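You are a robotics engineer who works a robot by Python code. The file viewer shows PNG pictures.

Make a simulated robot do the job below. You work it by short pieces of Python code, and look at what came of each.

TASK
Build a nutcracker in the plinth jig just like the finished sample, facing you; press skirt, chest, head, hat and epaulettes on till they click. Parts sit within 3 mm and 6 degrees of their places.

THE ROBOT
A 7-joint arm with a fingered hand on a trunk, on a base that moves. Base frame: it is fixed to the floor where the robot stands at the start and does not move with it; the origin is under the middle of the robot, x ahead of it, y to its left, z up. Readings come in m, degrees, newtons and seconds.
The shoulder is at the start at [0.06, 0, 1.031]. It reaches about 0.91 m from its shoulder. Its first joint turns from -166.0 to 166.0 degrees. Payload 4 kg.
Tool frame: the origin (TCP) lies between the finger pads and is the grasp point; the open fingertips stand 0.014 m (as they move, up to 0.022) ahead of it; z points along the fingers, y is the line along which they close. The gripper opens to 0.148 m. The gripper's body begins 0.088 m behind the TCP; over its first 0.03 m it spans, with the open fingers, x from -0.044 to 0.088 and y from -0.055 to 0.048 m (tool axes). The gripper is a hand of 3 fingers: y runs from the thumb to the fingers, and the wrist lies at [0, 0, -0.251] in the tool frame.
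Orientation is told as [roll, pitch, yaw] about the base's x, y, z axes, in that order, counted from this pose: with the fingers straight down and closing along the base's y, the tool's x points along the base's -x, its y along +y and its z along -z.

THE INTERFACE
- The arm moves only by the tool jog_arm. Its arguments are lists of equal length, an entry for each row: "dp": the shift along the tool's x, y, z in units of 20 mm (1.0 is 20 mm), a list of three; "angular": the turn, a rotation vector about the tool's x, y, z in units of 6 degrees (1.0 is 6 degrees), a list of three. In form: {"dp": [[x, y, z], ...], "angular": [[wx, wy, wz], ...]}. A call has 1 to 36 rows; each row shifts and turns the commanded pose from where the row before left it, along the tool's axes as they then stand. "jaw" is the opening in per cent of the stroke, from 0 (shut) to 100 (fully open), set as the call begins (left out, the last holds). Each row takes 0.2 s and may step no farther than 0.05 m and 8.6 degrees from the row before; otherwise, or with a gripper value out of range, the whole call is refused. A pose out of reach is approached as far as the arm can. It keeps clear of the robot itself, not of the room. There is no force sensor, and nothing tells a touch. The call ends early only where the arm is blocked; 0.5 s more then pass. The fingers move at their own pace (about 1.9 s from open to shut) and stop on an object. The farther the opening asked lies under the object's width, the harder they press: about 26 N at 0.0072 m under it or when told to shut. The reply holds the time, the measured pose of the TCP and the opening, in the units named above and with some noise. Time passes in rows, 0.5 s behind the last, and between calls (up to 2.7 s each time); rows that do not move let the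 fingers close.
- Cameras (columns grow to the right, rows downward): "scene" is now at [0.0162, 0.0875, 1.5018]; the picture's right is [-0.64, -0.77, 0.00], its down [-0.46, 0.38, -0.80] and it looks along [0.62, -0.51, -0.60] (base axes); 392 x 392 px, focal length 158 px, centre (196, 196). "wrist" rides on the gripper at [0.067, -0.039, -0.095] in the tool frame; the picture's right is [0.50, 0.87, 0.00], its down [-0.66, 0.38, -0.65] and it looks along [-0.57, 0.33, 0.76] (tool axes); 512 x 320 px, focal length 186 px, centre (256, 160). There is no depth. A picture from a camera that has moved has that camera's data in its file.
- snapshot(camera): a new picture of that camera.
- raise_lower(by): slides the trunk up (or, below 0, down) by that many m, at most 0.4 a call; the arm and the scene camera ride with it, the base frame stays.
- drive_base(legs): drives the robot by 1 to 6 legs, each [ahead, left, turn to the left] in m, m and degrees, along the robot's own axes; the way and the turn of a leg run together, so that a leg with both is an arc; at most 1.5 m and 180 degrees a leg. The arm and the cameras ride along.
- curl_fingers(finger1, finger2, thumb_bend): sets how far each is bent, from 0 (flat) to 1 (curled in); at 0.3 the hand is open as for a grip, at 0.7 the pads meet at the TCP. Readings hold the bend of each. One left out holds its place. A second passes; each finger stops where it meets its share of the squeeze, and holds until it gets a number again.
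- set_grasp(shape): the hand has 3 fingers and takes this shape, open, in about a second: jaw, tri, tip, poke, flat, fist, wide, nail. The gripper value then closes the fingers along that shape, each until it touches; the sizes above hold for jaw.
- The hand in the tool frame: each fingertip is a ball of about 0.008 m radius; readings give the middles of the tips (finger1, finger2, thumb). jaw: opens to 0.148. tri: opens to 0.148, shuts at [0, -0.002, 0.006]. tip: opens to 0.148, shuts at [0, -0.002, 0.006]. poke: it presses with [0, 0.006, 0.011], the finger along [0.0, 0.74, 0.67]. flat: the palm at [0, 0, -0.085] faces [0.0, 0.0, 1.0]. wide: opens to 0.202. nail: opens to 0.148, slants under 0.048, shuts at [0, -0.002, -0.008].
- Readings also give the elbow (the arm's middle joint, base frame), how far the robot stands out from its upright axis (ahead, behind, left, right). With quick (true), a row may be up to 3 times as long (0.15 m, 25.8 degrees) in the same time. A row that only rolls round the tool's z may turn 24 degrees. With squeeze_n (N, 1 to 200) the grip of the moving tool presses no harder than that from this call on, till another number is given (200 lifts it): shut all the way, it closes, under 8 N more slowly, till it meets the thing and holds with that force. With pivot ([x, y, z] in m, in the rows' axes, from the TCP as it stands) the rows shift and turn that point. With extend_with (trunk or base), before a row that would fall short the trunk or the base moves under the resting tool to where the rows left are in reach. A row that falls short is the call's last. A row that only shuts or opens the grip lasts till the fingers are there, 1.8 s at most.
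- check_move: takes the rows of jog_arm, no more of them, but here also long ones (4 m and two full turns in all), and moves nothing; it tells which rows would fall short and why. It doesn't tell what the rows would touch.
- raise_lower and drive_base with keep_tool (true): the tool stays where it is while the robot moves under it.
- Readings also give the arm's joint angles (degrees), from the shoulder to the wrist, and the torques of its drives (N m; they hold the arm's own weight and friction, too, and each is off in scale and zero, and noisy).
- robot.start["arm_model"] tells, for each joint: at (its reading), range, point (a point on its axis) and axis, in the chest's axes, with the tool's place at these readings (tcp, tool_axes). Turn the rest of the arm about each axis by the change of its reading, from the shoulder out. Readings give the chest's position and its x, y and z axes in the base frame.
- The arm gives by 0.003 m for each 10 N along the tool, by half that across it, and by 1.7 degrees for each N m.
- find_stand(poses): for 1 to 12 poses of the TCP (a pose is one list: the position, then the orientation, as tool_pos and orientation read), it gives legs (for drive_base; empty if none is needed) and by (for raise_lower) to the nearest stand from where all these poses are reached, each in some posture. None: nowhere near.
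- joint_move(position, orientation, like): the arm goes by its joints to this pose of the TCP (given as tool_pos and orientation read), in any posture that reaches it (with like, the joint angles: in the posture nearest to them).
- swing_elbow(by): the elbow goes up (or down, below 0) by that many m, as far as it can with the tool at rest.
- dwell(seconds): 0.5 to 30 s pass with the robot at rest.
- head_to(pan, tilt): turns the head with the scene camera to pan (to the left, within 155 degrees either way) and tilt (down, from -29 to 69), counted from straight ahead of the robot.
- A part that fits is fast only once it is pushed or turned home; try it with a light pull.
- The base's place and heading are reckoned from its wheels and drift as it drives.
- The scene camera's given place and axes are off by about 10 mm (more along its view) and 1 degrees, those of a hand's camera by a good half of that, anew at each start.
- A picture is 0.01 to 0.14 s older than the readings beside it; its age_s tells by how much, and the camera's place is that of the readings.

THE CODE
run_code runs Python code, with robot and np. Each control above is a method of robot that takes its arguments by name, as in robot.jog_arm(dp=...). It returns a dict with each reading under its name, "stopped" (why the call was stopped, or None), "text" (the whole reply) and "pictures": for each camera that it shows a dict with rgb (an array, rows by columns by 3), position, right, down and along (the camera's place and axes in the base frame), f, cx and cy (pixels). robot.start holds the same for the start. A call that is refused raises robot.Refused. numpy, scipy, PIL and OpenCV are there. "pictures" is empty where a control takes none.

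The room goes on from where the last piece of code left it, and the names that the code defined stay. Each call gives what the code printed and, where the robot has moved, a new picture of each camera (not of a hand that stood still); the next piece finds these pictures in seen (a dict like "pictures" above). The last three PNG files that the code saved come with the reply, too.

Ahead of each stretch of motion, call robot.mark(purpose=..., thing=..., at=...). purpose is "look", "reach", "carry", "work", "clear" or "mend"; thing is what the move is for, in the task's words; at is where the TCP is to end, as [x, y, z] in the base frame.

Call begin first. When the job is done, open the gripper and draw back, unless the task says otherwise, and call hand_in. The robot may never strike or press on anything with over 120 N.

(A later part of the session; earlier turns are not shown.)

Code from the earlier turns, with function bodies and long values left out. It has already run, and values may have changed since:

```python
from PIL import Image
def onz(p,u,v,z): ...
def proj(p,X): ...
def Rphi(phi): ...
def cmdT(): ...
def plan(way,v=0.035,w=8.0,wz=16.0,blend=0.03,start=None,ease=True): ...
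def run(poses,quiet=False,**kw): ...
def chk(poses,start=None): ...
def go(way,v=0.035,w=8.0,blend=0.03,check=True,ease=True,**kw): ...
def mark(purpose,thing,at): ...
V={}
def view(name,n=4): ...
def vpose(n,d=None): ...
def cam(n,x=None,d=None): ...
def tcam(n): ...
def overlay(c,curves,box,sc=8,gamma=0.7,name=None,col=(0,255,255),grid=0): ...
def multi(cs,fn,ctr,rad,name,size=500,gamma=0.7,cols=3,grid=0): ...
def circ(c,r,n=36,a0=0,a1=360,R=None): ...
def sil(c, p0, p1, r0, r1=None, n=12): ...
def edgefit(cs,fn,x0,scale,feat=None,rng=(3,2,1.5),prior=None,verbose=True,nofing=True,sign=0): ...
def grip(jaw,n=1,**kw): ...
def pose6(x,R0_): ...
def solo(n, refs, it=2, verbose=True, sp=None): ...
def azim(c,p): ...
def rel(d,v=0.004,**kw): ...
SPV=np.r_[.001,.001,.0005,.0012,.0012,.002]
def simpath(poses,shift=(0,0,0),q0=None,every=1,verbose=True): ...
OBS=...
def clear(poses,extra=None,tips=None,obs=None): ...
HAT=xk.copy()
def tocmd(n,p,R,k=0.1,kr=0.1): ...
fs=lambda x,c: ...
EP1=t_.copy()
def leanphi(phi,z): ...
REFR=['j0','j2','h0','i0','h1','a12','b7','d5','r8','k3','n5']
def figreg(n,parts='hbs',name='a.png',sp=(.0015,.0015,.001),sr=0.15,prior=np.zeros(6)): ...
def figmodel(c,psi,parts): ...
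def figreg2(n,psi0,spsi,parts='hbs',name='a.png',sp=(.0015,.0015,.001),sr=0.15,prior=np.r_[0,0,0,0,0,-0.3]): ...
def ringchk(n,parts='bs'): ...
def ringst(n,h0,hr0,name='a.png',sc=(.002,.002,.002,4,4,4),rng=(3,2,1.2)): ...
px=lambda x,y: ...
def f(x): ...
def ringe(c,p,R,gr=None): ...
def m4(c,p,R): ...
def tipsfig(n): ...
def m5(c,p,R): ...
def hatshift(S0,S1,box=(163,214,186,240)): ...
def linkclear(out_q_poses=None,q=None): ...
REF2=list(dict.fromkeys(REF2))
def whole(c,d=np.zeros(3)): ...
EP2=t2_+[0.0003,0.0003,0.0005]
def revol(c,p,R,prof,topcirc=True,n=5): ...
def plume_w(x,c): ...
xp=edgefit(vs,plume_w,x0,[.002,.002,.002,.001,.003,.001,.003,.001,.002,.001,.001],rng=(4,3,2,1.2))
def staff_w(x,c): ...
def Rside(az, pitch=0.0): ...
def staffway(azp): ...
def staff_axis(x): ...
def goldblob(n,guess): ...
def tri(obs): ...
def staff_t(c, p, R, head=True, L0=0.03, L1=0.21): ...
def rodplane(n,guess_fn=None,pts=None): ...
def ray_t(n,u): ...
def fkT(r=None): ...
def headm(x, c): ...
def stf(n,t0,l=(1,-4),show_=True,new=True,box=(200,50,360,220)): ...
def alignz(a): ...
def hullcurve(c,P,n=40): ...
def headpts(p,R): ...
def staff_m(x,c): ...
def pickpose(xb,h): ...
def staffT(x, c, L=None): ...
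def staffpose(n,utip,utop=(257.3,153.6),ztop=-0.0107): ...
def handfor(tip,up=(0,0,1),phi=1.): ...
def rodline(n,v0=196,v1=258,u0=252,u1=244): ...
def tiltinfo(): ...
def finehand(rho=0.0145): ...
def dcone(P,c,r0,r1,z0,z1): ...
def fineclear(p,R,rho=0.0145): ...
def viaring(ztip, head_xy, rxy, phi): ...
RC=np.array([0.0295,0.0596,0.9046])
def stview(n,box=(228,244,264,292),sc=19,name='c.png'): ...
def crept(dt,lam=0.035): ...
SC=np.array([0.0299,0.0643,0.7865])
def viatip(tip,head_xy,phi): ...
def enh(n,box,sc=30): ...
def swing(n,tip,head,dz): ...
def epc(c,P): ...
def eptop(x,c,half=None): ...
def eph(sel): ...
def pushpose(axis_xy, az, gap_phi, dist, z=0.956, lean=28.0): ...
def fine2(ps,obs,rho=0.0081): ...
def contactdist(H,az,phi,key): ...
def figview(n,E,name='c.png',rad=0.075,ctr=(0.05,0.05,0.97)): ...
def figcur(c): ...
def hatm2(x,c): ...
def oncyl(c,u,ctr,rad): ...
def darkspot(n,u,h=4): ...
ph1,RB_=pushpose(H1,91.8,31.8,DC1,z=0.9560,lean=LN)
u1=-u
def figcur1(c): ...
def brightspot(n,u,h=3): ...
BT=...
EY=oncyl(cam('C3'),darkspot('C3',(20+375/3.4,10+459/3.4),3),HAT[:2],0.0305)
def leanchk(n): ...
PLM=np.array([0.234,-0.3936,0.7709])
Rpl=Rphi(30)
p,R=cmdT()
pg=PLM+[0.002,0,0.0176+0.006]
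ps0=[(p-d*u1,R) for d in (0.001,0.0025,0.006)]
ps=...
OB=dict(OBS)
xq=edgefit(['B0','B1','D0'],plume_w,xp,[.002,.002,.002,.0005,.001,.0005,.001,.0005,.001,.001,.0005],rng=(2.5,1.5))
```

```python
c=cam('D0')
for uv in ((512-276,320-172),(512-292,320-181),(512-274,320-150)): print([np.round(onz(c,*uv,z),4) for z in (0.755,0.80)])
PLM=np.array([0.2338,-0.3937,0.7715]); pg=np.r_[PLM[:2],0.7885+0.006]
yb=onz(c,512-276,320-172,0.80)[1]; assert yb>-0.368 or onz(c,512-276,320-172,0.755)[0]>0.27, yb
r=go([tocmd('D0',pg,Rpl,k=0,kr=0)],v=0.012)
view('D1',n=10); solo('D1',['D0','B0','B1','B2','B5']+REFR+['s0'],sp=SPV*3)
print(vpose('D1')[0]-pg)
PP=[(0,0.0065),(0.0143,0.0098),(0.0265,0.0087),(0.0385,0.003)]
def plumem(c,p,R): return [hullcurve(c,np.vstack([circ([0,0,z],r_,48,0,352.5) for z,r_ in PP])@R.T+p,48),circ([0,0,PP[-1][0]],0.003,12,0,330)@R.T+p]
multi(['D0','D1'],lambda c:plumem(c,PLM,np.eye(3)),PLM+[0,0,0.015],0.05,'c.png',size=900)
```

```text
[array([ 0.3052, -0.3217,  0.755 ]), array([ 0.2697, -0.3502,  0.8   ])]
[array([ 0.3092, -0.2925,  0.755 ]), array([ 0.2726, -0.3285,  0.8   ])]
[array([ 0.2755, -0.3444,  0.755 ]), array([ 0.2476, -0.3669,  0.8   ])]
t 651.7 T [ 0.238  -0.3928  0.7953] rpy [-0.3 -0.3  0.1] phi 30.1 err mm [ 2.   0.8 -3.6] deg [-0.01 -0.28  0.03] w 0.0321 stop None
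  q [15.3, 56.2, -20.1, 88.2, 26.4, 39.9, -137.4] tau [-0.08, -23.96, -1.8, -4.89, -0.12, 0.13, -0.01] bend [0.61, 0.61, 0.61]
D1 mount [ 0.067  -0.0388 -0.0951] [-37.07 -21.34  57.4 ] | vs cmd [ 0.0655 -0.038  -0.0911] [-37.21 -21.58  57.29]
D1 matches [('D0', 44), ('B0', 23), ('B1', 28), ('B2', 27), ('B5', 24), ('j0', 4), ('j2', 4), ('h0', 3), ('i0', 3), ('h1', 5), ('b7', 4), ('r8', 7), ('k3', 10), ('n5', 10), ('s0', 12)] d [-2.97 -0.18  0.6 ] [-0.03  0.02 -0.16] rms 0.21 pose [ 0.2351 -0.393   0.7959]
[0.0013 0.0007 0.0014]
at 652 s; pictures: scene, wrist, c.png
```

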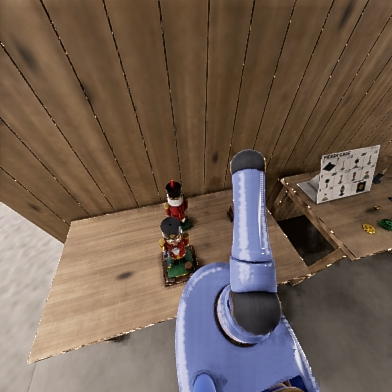

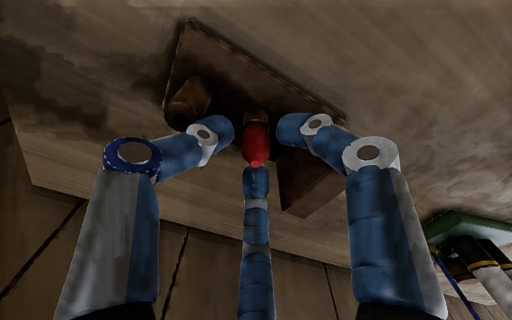

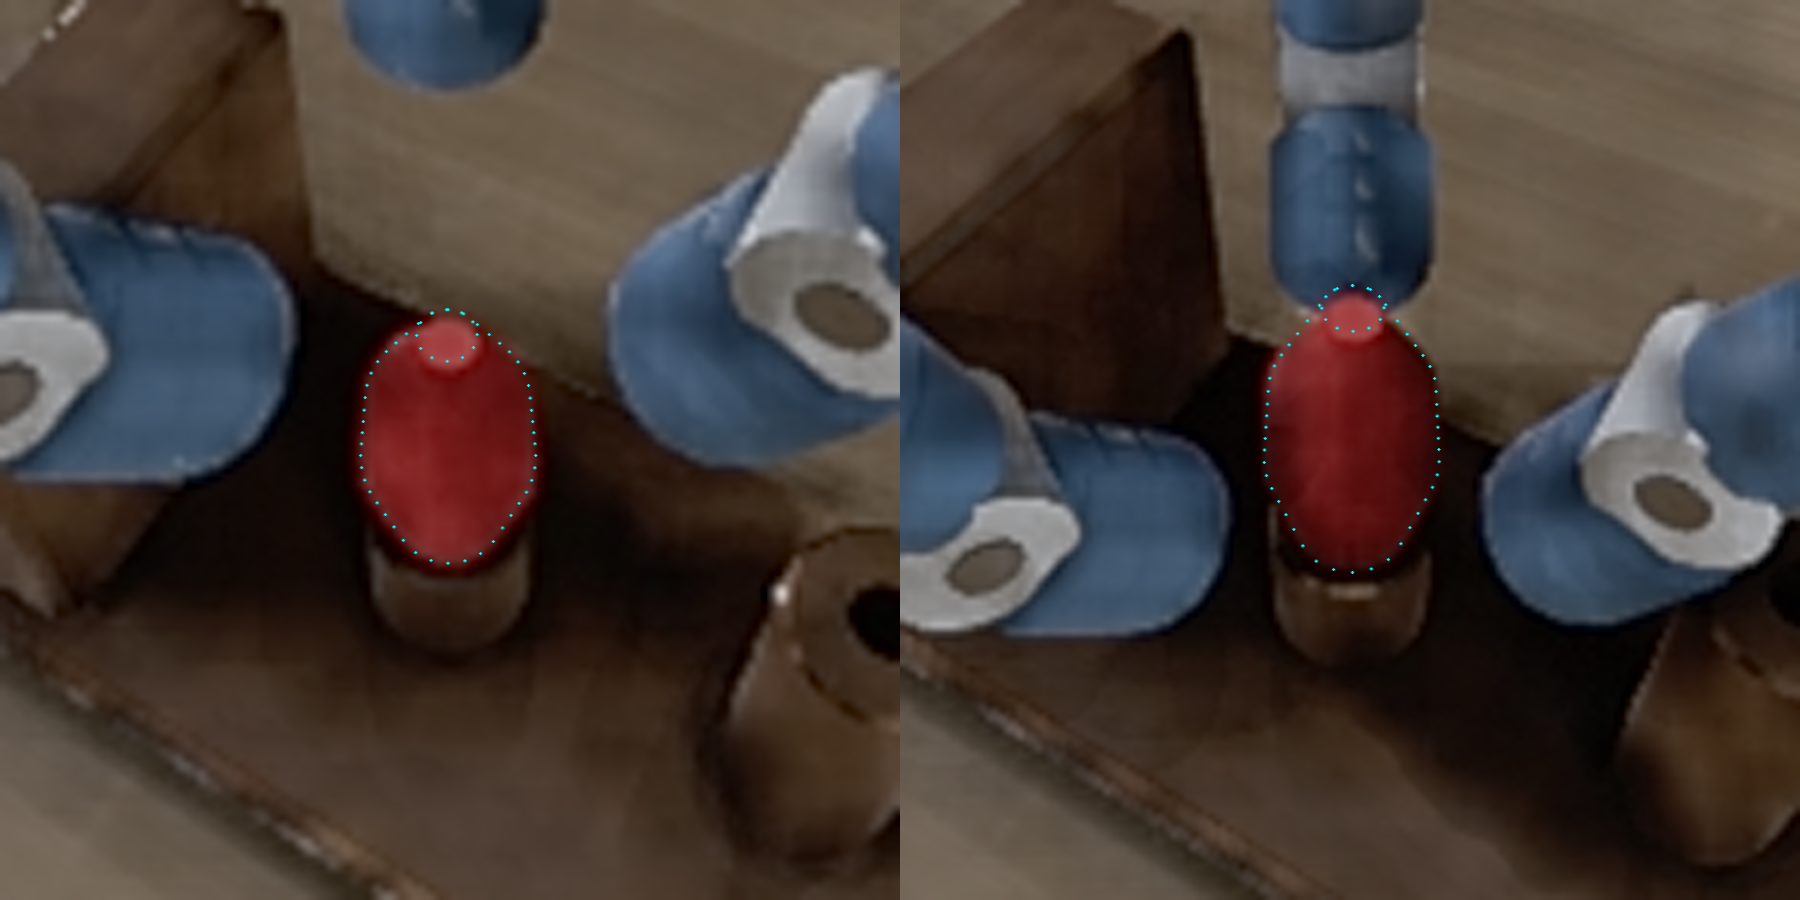

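```python
r=rel([-0.0016,-0.0008,-0.0013],v=0.004)
r=grip(0,n=1,squeeze_n=4); r=grip(0,n=2)
view('D2',n=10); solo('D2',['D0','D1','B0','B1','B2','B5'],sp=SPV*3); print(vpose('D2')[0]-pg)
PP[-1]=(0.0376,0.003)
multi(['D1','D2'],lambda c:plumem(c,PLM,np.eye(3)),PLM+[0,0,0.015],0.04,'c.png',size=900)
```

```text
t 652.4 T [ 0.236  -0.3947  0.7937] rpy [-0.4 -0.3  0.1] phi 30.1 err mm [ 1.5 -0.3 -3.9] deg [-0.11 -0.28  0.03] w 0.0321 stop None
  q [15.5, 56.1, -20.1, 88.6, 26.4, 39.6, -137.6] tau [-0.12, -25.15, -1.54, -4.4, -0.01, -0.11, -0.06] bend [0.61, 0.61, 0.61]
t 653.9 T [ 0.236  -0.3946  0.7937] rpy [-0.4 -0.3  0.1] phi 30.1 err mm [ 1.6 -0.2 -3.9] deg [-0.11 -0.28  0.03] w 0.0161 stop None
  q [15.5, 56.1, -20.1, 88.6, 26.4, 39.6, -137.6] tau [-0.13, -24.51, -1.6, -4.7, -0.06, 0.01, -0.03] bend [0.66, 0.66, 0.66]
  tips [[0.0136, 0.0072, 0.0062], [-0.0141, 0.0072, 0.0053], [0.0007, -0.0151, 0.0066]]
t 654.4 T [ 0.236  -0.3946  0.7937] rpy [-0.4 -0.3  0.1] phi 30.1 err mm [ 1.6 -0.2 -3.9] deg [-0.11 -0.28  0.03] w 0.0165 stop None
  q [15.5, 56.1, -20.1, 88.6, 26.4, 39.6, -137.6] tau [-0.12, -24.56, -1.61, -4.57, -0.08, 0.0, -0.03] bend [0.66, 0.66, 0.65]
  tips [[0.0127, 0.0072, 0.0048], [-0.0141, 0.0072, 0.0053], [0.0007, -0.0151, 0.0066]]
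D2 mount [ 0.0671 -0.0383 -0.0958] [-37.12 -21.38  57.32] | vs cmd [ 0.0659 -0.0384 -0.0916] [-37.17 -21.67  57.18]
D2 matches [('D0', 43), ('D1', 51), ('B0', 31), ('B1', 35), ('B2', 35), ('B5', 31)] d [-2.73  0.58  1.14] [ 0.08  0.1  -0.17] rms 0.23 pose [ 0.2333 -0.3937  0.7952]
[-0.0005 -0.      0.0007]
at 654 s; pictures: scene, wrist, c.png
```

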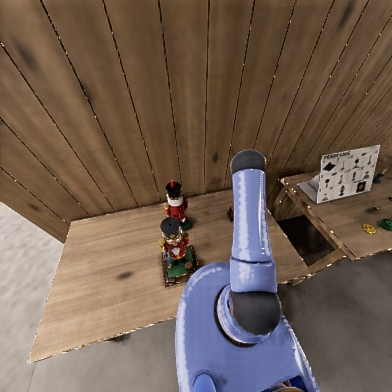

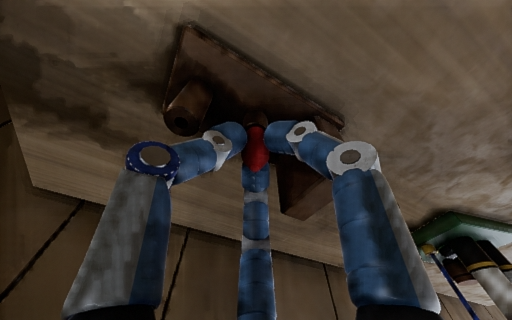

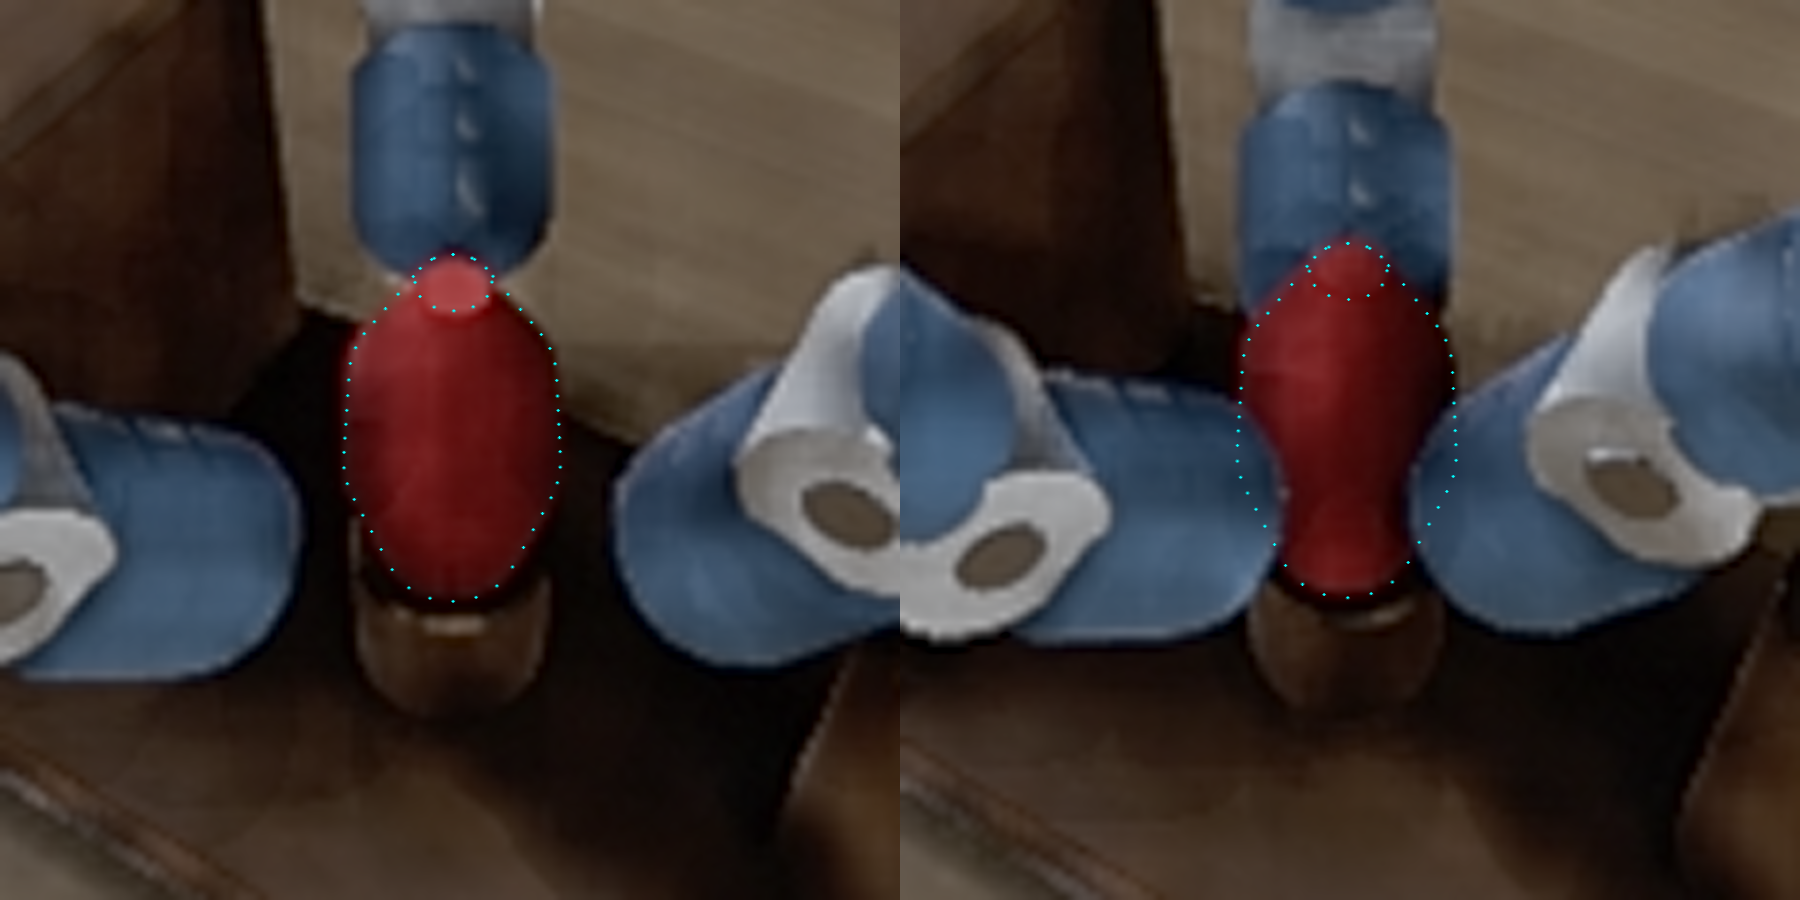

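```python
p,R=vpose('D2'); PLt=(R.T@(PLM-p),R.T@np.eye(3)); print(PLt[0]*1e3)
mark('carry','plume',[*HAT[:2],1.0823+0.0237])
r=rel([0,0,0.04],v=0.009)
view('D3',n=12); print(r['fingertips'])
Image.fromarray(np.hstack([overlay(tcam(n),plumem(tcam(n),*PLt),(226,135,286,220),12,gamma=0.55,grid=5) for n in ('D2','D3')])).save('c.png')
```

```text
[-0.3516  0.1459 23.7438]
t 655.9 T [ 0.2342 -0.3953  0.8339] rpy [-0.2  0.1  0.2] phi 30.2 err mm [-0.3 -0.9 -3.7] deg [0.09 0.12 0.13] w 0.0165 stop None
  q [13.6, 52.0, -23.0, 89.4, 26.0, 44.0, -137.4] tau [-0.21, -23.43, -1.79, -5.09, -0.13, 0.08, -0.01] bend [0.66, 0.66, 0.65]
D3 mount [ 0.0668 -0.0372 -0.096 ] [-37.01 -21.44  57.38] | vs cmd [ 0.0668 -0.0383 -0.0923] [-37.05 -21.25  57.32]
[[0.0127, 0.0072, 0.0048], [-0.0141, 0.0072, 0.0053], [0.0007, -0.0151, 0.0066]]
at 656 s; pictures: scene, wrist, c.png
```

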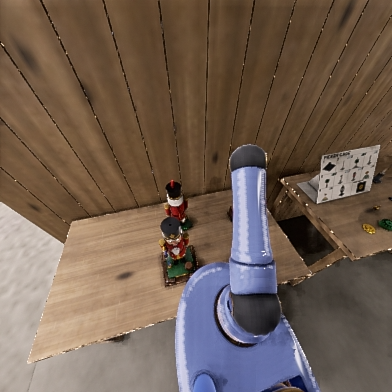

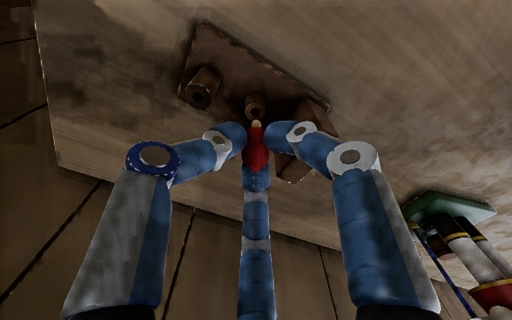

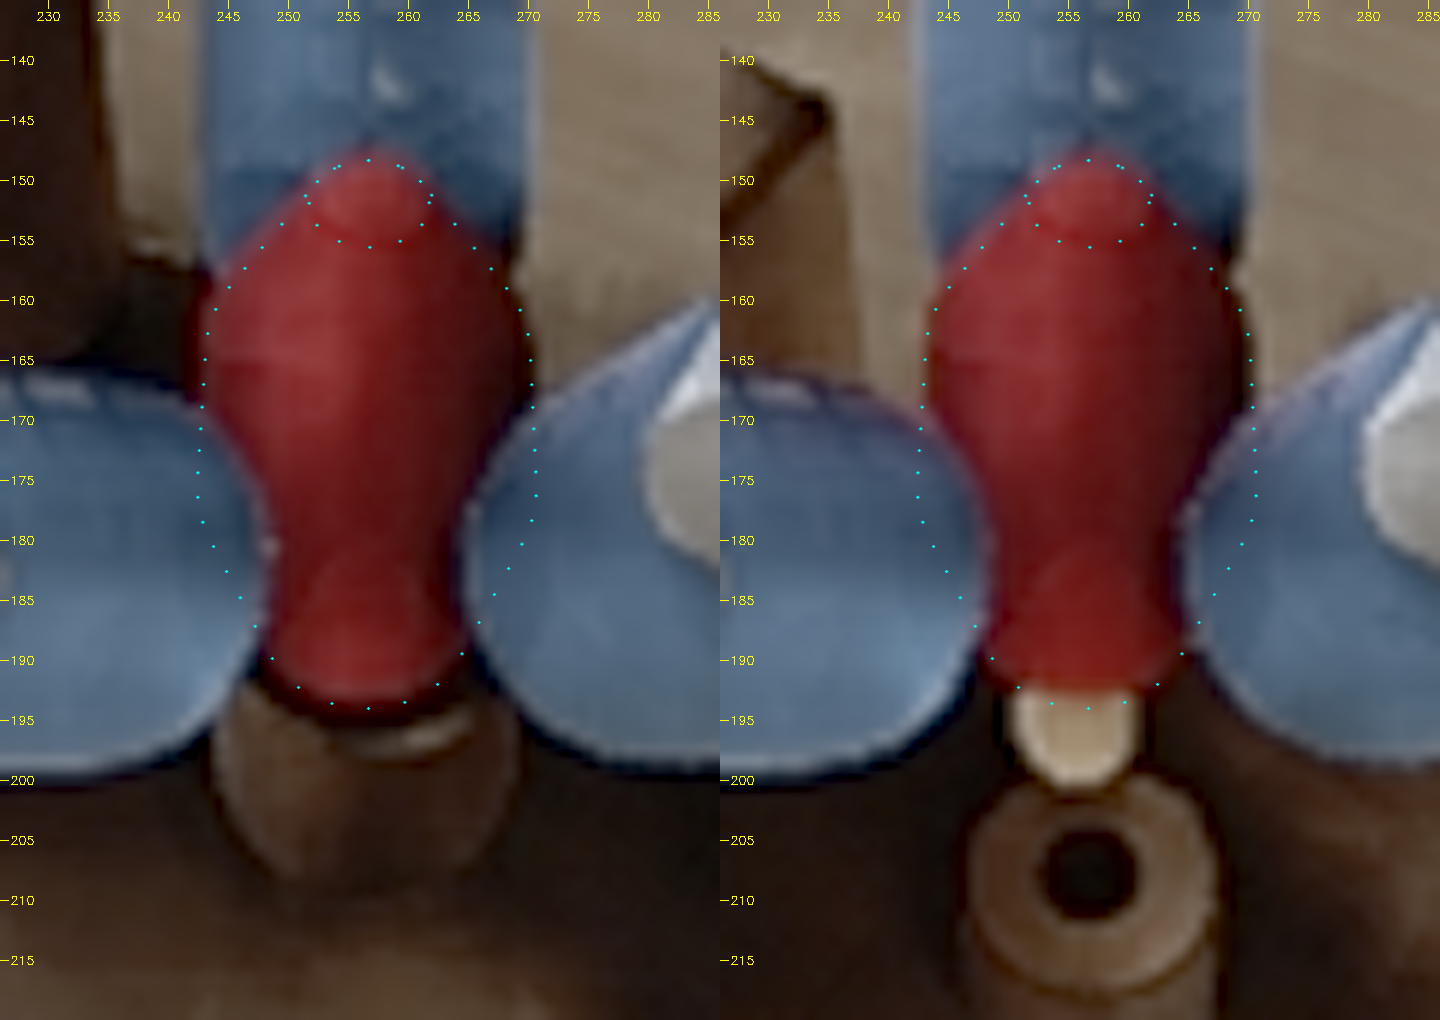

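```python
def plumeT(x,c):
    p,R=pose6(np.r_[x[:5],0],PLt[1]); a=azim({'position':R.T@(c['position']-p)},[0,0])
    hull=plumem(c,p,R)[0]; uv=proj(c,hull); keep=[i for i in range(48) if i<=26 or i>=46]
    return [hull[2:23],circ([0,0,-x[5]],x[6],14,a-80,a+80)@R.T+p]+sil(c,p-R[:,2]*(x[5]-0.003),p-R[:,2]*(x[5]-0.008),x[6],n=4)
c=tcam('D3'); P,d=ray_t('D3',(255.5,197.3)); print([np.round((P+d*(z*1e-3-P[2])/d[2])*1e3,1) for z in (36,40,44)])
xl=edgefit([c],plumeT,np.r_[PLt[0],0,0,0.019,0.0036],[.0005,.0005,.0004,1,1,.003,.0004],rng=(2,1.5),nofing=False)
overlay(c,plumeT(xl,c),(226,135,286,220),11,gamma=0.55,grid=5,name='c.png')
pl,Rl=pose6(np.r_[xl[:5],0],PLt[1]); PIN=xl[5]; print(pl*1e3,Rl[:,2],'pin end',(pl-PIN*Rl[:,2])*1e3)
Rh=Rphi(4); tg=np.r_[HAT[:2],1.0823+0.013]-Rh@(pl-PIN*Rl[:,2]); e=np.array([0.001,0.002,0.002])
way=[(np.array([0.215,-0.37,0.89]),Rphi(28)),(np.array([0.13,-0.19,1.08]),Rphi(17)),(np.array([0.07,-0.04,1.155]),Rphi(7)),(tg+e+[0,0,0.006],Rh),(tg+e,Rh)]
ps=plan(way,v=0.033,blend=0.02); ex=np.array([[0,0,z,0.01] for z in (0.01,0.02,0.03,0.037)])
print(len(ps),tg); clear(ps,extra=ex,obs={k:OB[k] for k in ('hat','sample','sample top','sample plume','arm1','wall')}); t=chk(ps); print(t); out=simpath(ps,every=4); linkclear(out)
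```

```text
[array([ 1.9, -0.2, 36. ]), array([-0.1,  0.9, 40. ]), array([-2. ,  2.1, 44. ])]
fit [-0.0006  0.0006  0.0234 -0.7748  0.4881  0.0152  0.0037] sd [0.0003 0.0002 0.0003 0.4193 0.6901 0.001  0.0002] rms 0.47
[-0.5988  0.6407 23.3651] [-0.0133 -0.0183 -0.9997] pin end [-0.3964  0.9183 38.5514]
20 [0.0564 0.0164 1.1339]
   hat (0.0059, 19, [0.0, 0.0, 0.037])
   sample (0.1246, 12, [0.0, 0.0, 0.037])
   sample top (0.1037, 13, [-0.04, 0.02, -0.035])
   sample plume (0.1085, 14, [-0.04, 0.02, -0.035])
   arm1 (0.1112, 19, [0.0, 0.0, 0.037])
   wall (0.1801, 0, [-0.04, 0.02, -0.035])
every row is in reach
0 [ 0.229 -0.387  0.852] [  12   49  -24   92   26   44 -137] e 0.0 elbow [ 0.047 -0.213  1.31 ] wrist [ 0.229 -0.387  1.103]
4 [ 0.19  -0.317  0.946] [   1   30  -28  107   19   48 -123] e 0.0 elbow [-0.023 -0.162  1.389] wrist [ 0.19  -0.317  1.197]
8 [ 0.151 -0.235  1.033] [ -11   12  -29  115    7   55 -100] e 0.0 elbow [-0.119 -0.139  1.437] wrist [ 0.151 -0.235  1.284]
12 [ 0.111 -0.142  1.104] [-21  -3 -21 117  -1  66 -73] e 0.0 elbow [-0.2   -0.148  1.452] wrist [ 0.111 -0.142  1.355]
16 [ 0.07  -0.035  1.152] [-30  -9  -9 114  -1  75 -45] e 0.0 elbow [-0.229 -0.154  1.452] wrist [ 0.07  -0.035  1.402]
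19 [0.057 0.018 1.136] [-34  -6  -4 114   0  72 -33] e 0.0 elbow [-0.217 -0.143  1.453] wrist [0.057 0.018 1.387]
links {'hat': 0.185, 'sample top': 0.227, 'sample plume': 0.22, 'sample': 0.254, 'staff': 0.093, 'plume': 0.247}
at 656 s; pictures: scene, wrist, c.png
```

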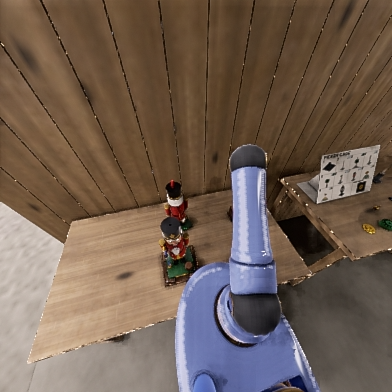

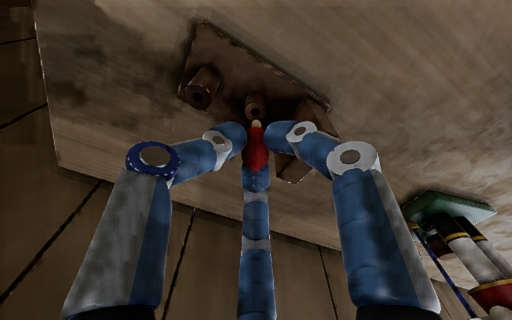

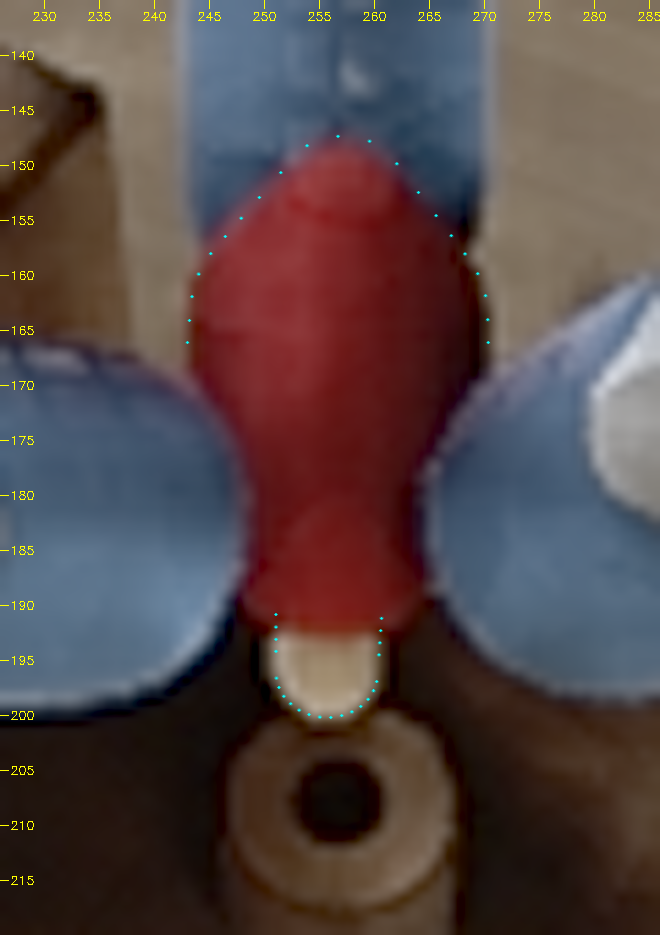

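```python
r=run(ps); linkclear()
view('D4',n=16); solo('D4',['B6','B7','B20']+REF2,sp=SPV*3)
c=cam('D4'); p,R=vpose('D4')
cur=[circ([*HAT[:2],1.0823],0.0337,60,0,354),circ([*HAT[:2],1.0823],0.004,12,0,330),circ(RC,0.0089,20,0,342),circ(SC,0.0036,12,0,330)]+eptop(EP1,c)+eptop(EP2,c)
overlay(c,cur,(190,140,330,300),6.5,gamma=0.6,grid=10,name='c.png')
overlay(tcam('D4'),plumeT(xl,tcam('D4')),(226,135,286,220),11,gamma=0.5,grid=5,name='a.png'); print(p+R@(pl-PIN*Rl[:,2]))
```

```text
t 660.4 T [0.0582 0.016  1.1351] rpy [  0.1  -0.2 -25.8] phi 4.2 err mm [ 0.7 -2.4 -0.8] deg [ 0.   -0.22  0.23] w 0.0165 stop None
  q [-38.5, -6.2, -8.4, 114.1, -1.0, 71.8, -33.3] tau [0.0, -8.88, -0.04, -6.37, 0.06, -0.01, -0.06] bend [0.66, 0.66, 0.65]
links {'hat': 0.227, 'sample top': 0.291, 'sample plume': 0.265, 'sample': 0.362, 'staff': 0.494, 'plume': 0.534}
D4 mount [ 0.0676 -0.0378 -0.0954] [-37.06 -21.29  57.44] | vs cmd [ 0.0661 -0.0401 -0.0943] [-37.29 -21.33  57.19]
D4 matches [('B6', 133), ('B7', 156), ('B20', 129), ('a1', 69), ('a6', 55), ('d2', 75), ('g1', 43), ('g6', 44), ('h3', 66), ('i2', 100), ('k3', 113), ('k8', 107), ('j12', 74), ('k0', 54), ('n5', 144), ('n10', 116), ('o6', 79), ('o11', 111), ('p9', 52), ('r8', 69), ('y0', 8)] d [-0.58  0.61  0.79] [-0.    0.02 -0.28] rms 0.07 pose [0.0576 0.0172 1.1361]
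[0.0585 0.0178 1.0975]
at 660 s; pictures: scene, wrist, c.png, a.png
```

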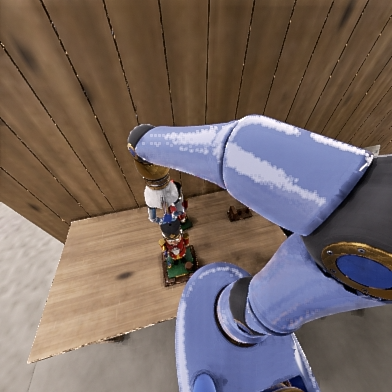

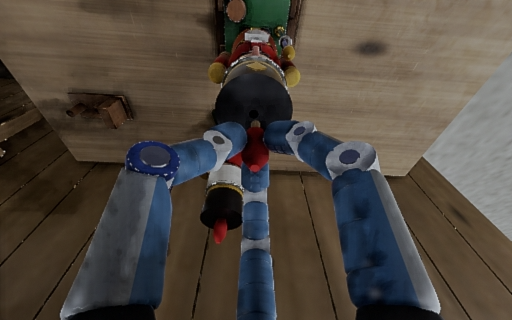

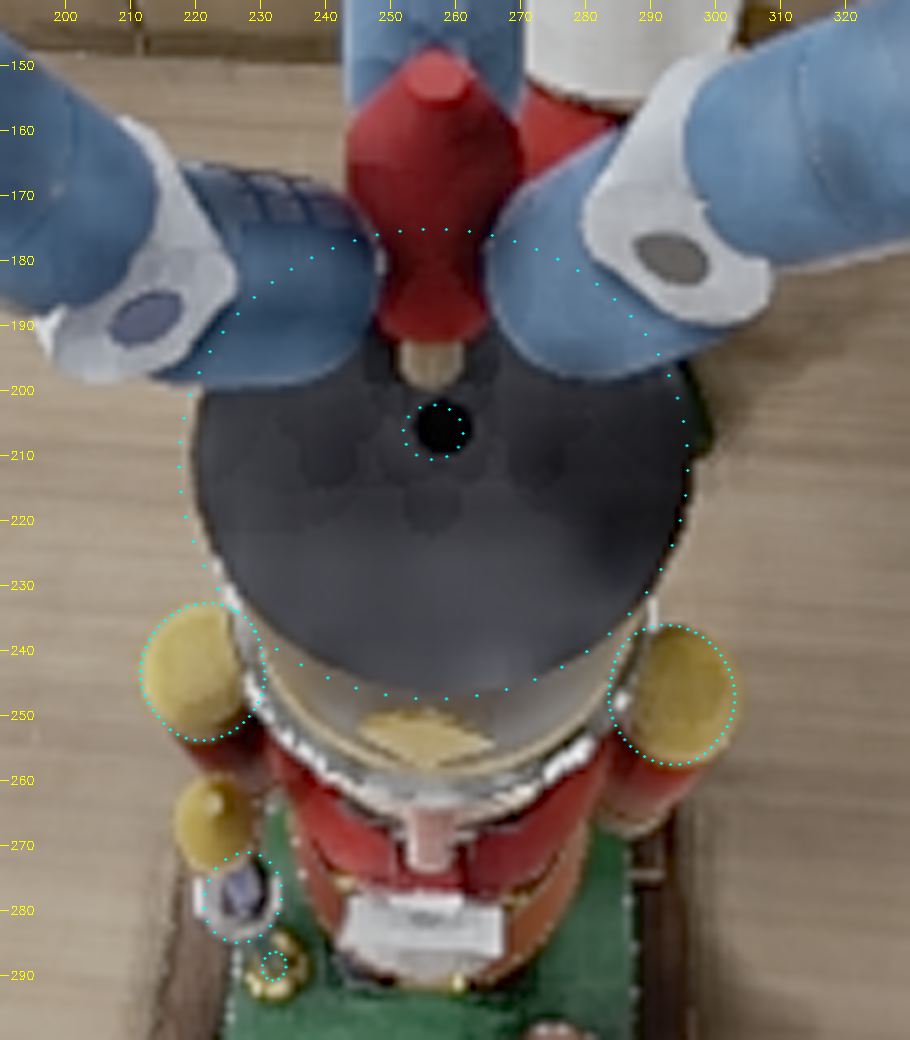

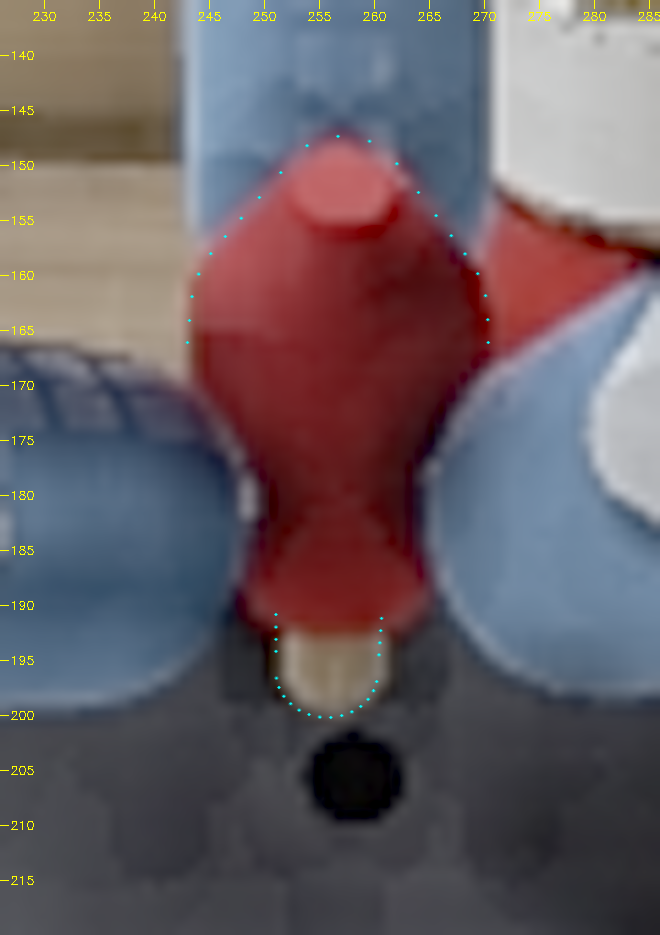

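```python
xl=edgefit([tcam('D4')],plumeT,xl,[.0005,.0005,.0003,1,1,.0001,.0002],rng=(2,1.5),nofing=False)
pl,Rl=pose6(np.r_[xl[:5],0],PLt[1]); PE=pl-PIN*Rl[:,2]; print(pl*1e3,np.degrees(Rl[:,2]),PE*1e3)
hx=edgefit(['D4'],lambda x,c:[circ([x[0],x[1],1.0823],x[2],20,0,342)],[0.0577,0.0157,0.0038],[.002,.002,.0005],rng=(2,1.5),nofing=False)
hr=edgefit(['D4'],lambda x,c:[circ([x[0],x[1],1.0823],x[2],50,95,275)],[0.0577,0.0157,0.0335],[.002,.002,.001],rng=(2,1.5))
HOLE=np.r_[hx[:2],1.0823]
p,R=vpose('D4'); d=HOLE+[0,0,0.0035]-(p+R@PE); print(d)
pc_,Rc_=cmdT()
r=go([(pc_+d*[1,1,0.5],None),(pc_+d,None)],v=0.005,blend=0.002)
view('D5',n=12); solo('D5',['D4','B6','B7','B20']+REF2,sp=SPV*3)
def plview(n):
    c=cam(n); p,R=vpose(n); print('pin end - hole',np.round((p+R@PE-HOLE)*1e3,2))
    a=overlay(tcam(n),plumeT(xl,tcam(n)),(236,140,278,212),13,gamma=0.45,grid=5); b=overlay(c,[circ(HOLE,0.0039,16,0,338)],(236,140,278,212),13,gamma=0.45,grid=5)
    Image.fromarray(np.hstack([a,b])).save('c.png')
plview('D5')
```

```text
fit [-0.0008  0.0004  0.0233 -0.5423 -0.4549  0.0152  0.0037] sd [0.0002 0.0001 0.0003 0.2793 0.3745 0.0001 0.0001] rms 0.44
[-0.8134  0.3992 23.2928] [  0.1796  -0.8149 -57.2897] [-0.861   0.6153 38.4813]
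fit [0.058  0.0157 0.0041] sd [0.0001 0.0001 0.0001] rms 0.27
fit [0.0576 0.0158 0.0334] sd [0.0002 0.0001 0.0001] rms 0.31
[-0.0007 -0.0017 -0.0118]
t 661.5 T [0.0559 0.0166 1.1215] rpy [  0.1  -0.1 -25.8] phi 4.2 err mm [-0.8 -0.1 -2.6] deg [ 0.05 -0.13  0.23] w 0.0164 stop None
  q [-38.4, -6.0, -8.3, 116.5, -0.9, 69.2, -33.4] tau [-0.27, -8.45, 0.04, -6.55, -0.04, -0.01, -0.03] bend [0.66, 0.66, 0.65]
D5 mount [ 0.0655 -0.0395 -0.0951] [-37.11 -21.39  57.33] | vs cmd [ 0.0662 -0.0403 -0.0923] [-37.28 -21.35  57.1 ]
D5 matches [('D4', 191), ('B6', 139), ('B7', 164), ('B20', 137), ('a1', 79), ('a6', 54), ('d2', 75), ('g1', 45), ('g6', 47), ('h3', 70), ('i2', 110), ('k3', 120), ('k8', 114), ('j12', 84), ('k0', 55), ('n5', 156), ('n10', 127), ('o6', 85), ('o11', 116), ('p9', 55), ('r8', 76), ('y0', 5)] d [-0.83  0.21  0.07] [ 0.02  0.02 -0.31] rms 0.06 pose [0.0557 0.0162 1.1216]
pin end - hole [-1.18  0.74  0.84]
at 662 s; pictures: scene, wrist, c.png
```

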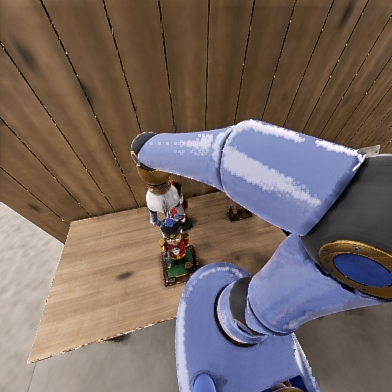

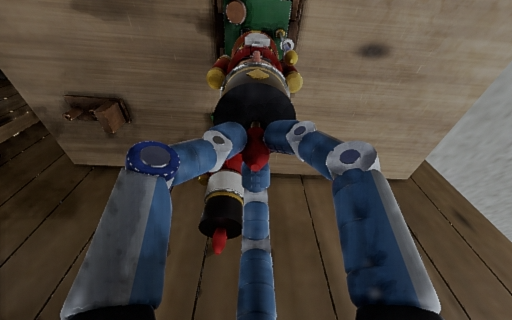

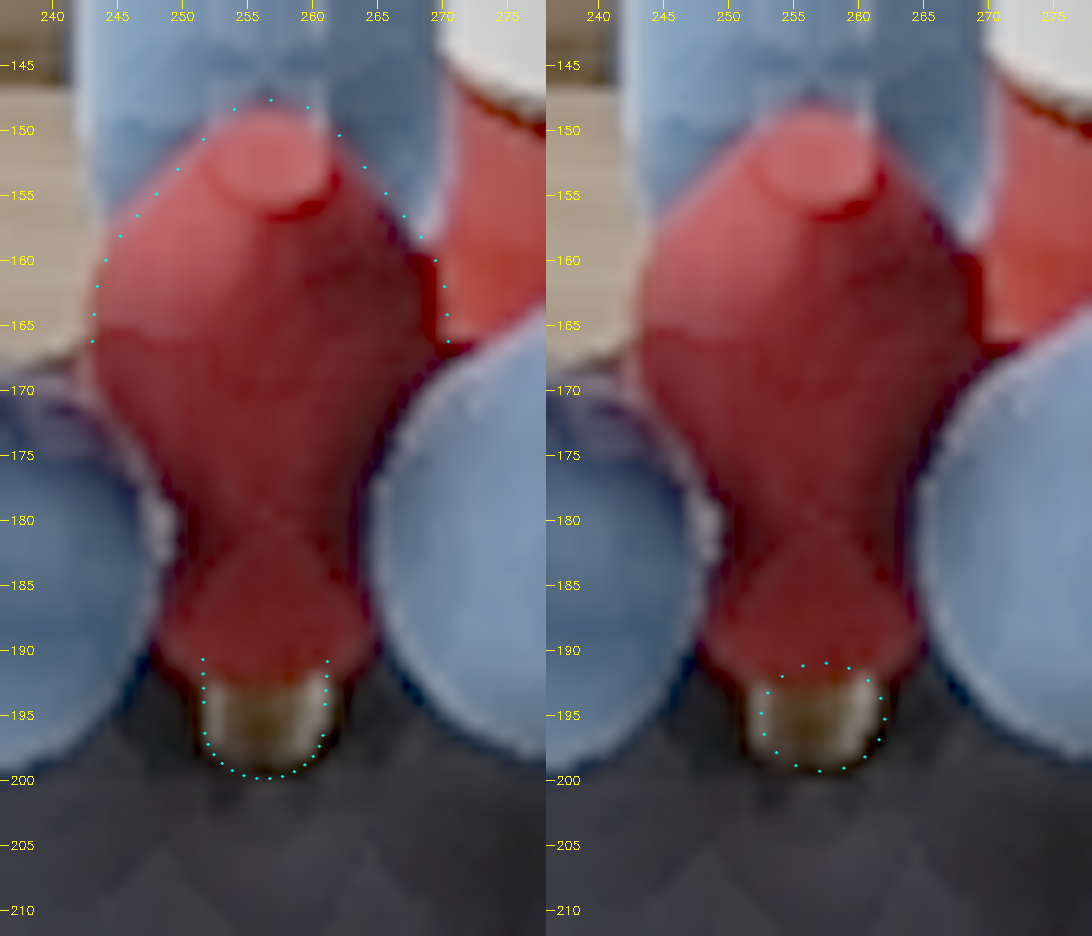

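```python
r=rel([0.0010,-0.0009,0.0002],v=0.003)
view('D6',n=12); solo('D6',['D4','D5','B6','B7','B20']+REF2,sp=SPV*3); plview('D6')
```

```text
t 662.0 T [0.0582 0.0146 1.1218] rpy [  0.1  -0.2 -25.8] phi 4.2 err mm [ 0.5 -1.2 -2.5] deg [ 0.   -0.22  0.23] w 0.0164 stop None
  q [-38.3, -6.0, -8.5, 116.5, -0.9, 69.1, -33.7] tau [-0.17, -8.2, 0.01, -6.57, -0.06, 0.05, -0.03] bend [0.66, 0.66, 0.65]
D6 mount [ 0.0668 -0.0396 -0.0927] [-36.97 -21.27  57.37] | vs cmd [ 0.066  -0.0409 -0.0899] [-37.19 -21.32  57.12]
D6 matches [('D4', 187), ('D5', 204), ('B6', 140), ('B7', 163), ('B20', 136), ('a1', 78), ('a6', 53), ('d2', 74), ('g1', 44), ('g6', 47), ('h3', 66), ('i2', 109), ('k3', 121), ('k8', 113), ('j12', 84), ('k0', 54), ('n5', 154), ('n10', 126), ('o6', 84), ('o11', 116), ('p9', 55), ('r8', 75), ('y0', 4)] d [-1.6   0.92  0.77] [ 0.09  0.   -0.31] rms 0.06 pose [0.0565 0.0151 1.1214]
pin end - hole [-0.34 -0.32  0.59]
at 662 s; pictures: scene, wrist, c.png
```

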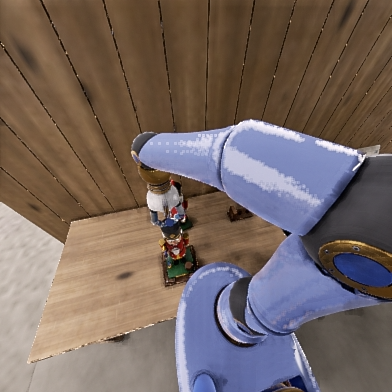

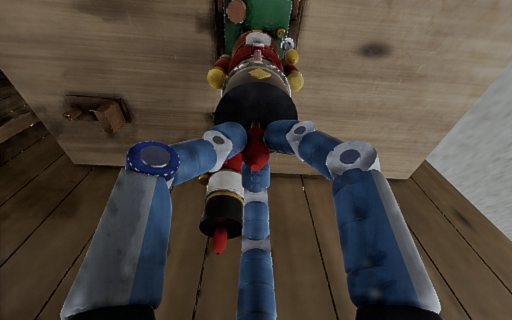

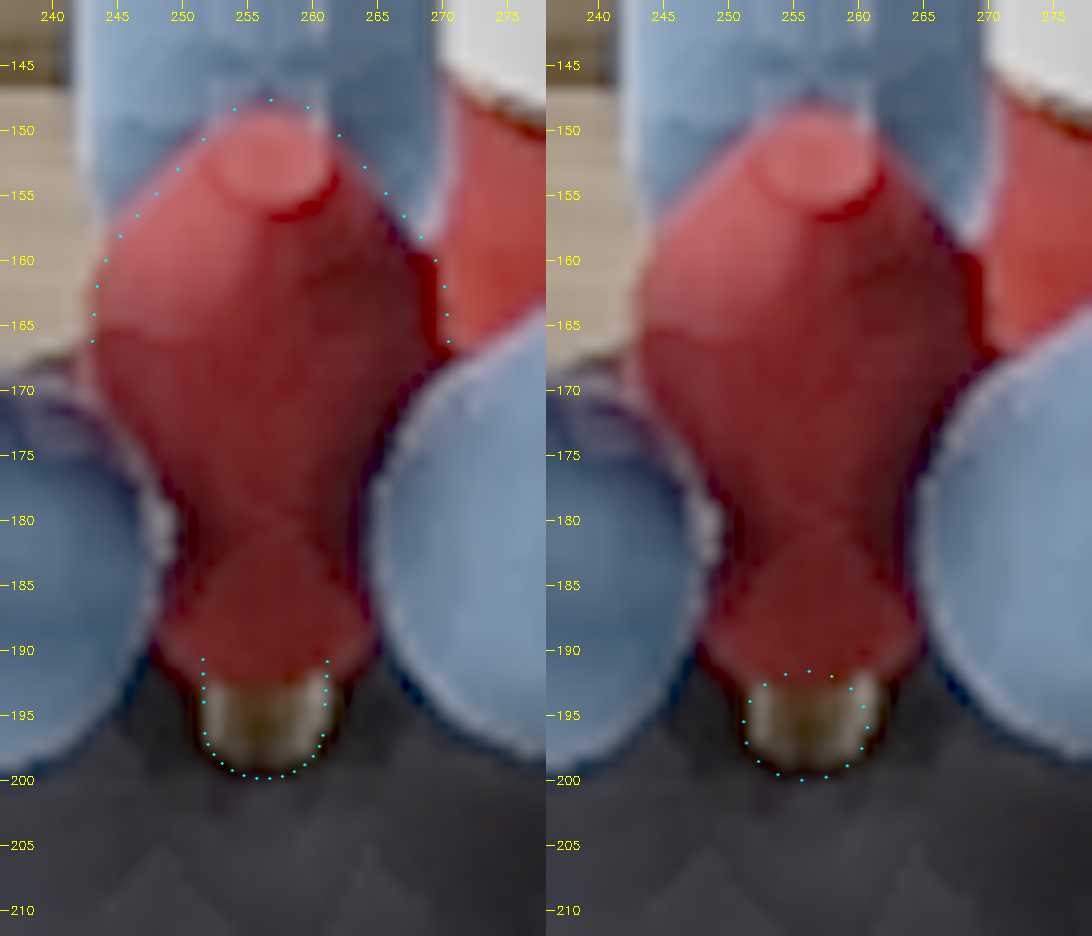

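```python
r=rel([0.0002,0.0001,-0.006],v=0.003)
view('D7',n=12); solo('D7',['D4','D5','B6','B7','B20']+REF2,sp=SPV*3); plview('D7')
```

```text
t 663.1 T [0.0562 0.0142 1.1149] rpy [  0.1  -0.2 -25.8] phi 4.2 err mm [-1.7 -1.7 -3.4] deg [ 0.   -0.22  0.23] w 0.0164 stop None
  q [-38.3, -5.9, -8.4, 117.5, -1.0, 68.0, -33.6] tau [-0.25, -8.33, 0.1, -6.22, 0.01, 0.13, -0.02] bend [0.66, 0.66, 0.65]
D7 mount [ 0.0667 -0.038  -0.0966] [-37.07 -21.33  57.45] | vs cmd [ 0.0676 -0.0407 -0.0929] [-37.3  -21.38  57.2 ]
D7 matches [('D4', 188), ('D5', 205), ('B6', 143), ('B7', 168), ('B20', 139), ('a1', 79), ('a6', 55), ('d2', 77), ('g1', 45), ('g6', 49), ('h3', 71), ('i2', 115), ('k3', 127), ('k8', 122), ('j12', 82), ('k0', 56), ('n5', 162), ('n10', 129), ('o6', 89), ('o11', 118), ('p9', 57), ('r8', 76), ('y0', 4)] d [-0.89  0.59 -0.15] [ 0.06  0.01 -0.26] rms 0.06 pose [0.0557 0.0151 1.1155]
pin end - hole [-1.11 -0.37 -5.24]
at 663 s; pictures: scene, wrist, c.png
```

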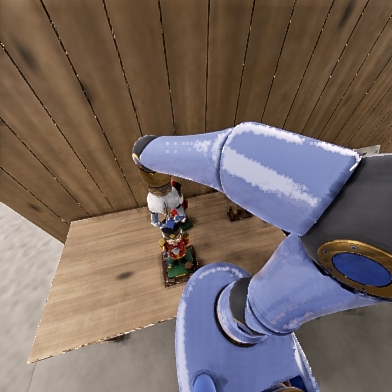

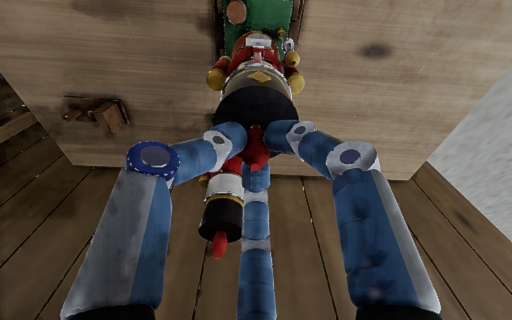

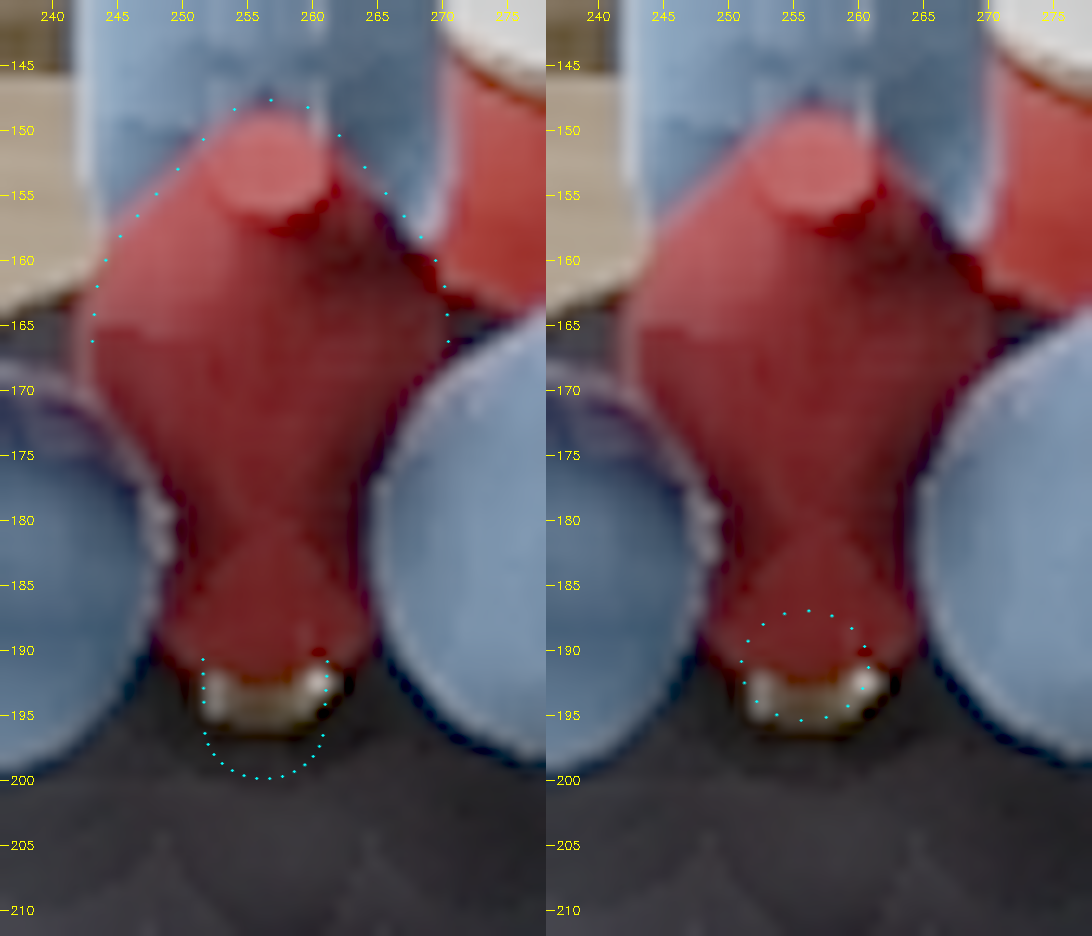

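```python
import inspect
print(cmdT()[0])
r=rel([0.0008,0.0003,-0.0100],v=0.004)
view('D8'); solo('D8',['D4','D5','B6','B7','B20']+REF2,sp=SPV*3)
print(vpose('D8')[0]); plview('D8')
```

```text
[0.0579 0.0159 1.1183]
t 664.2 T [0.0571 0.0142 1.1055] rpy [  0.1  -0.2 -25.8] phi 4.2 err mm [-1.6 -2.  -2.8] deg [ 0.   -0.22  0.23] w 0.0168 stop None
  q [-38.1, -5.2, -8.5, 118.5, -0.8, 66.3, -33.8] tau [-0.22, -7.81, 0.08, -6.37, -0.01, -0.07, -0.02] bend [0.66, 0.66, 0.65]
D8 mount [ 0.0675 -0.0377 -0.0948] [-37.04 -21.28  57.36] | vs cmd [ 0.0683 -0.0407 -0.0917] [-37.27 -21.33  57.11]
D8 matches [('D4', 187), ('D5', 207), ('B6', 146), ('B7', 172), ('B20', 141), ('a1', 85), ('a6', 54), ('d2', 78), ('g1', 50), ('g6', 49), ('h3', 78), ('i2', 121), ('k3', 139), ('k8', 129), ('j12', 88), ('k0', 59), ('n5', 169), ('n10', 139), ('o6', 91), ('o11', 121), ('p9', 55), ('r8', 81), ('y0', 3)] d [-0.33  0.18  0.65] [ 0.08  0.   -0.31] rms 0.07 pose [0.0568 0.015  1.106 ]
[0.0568 0.015  1.106 ]
pin end - hole [ -0.04  -0.46 -14.76]
at 664 s; pictures: scene, wrist, c.png
```

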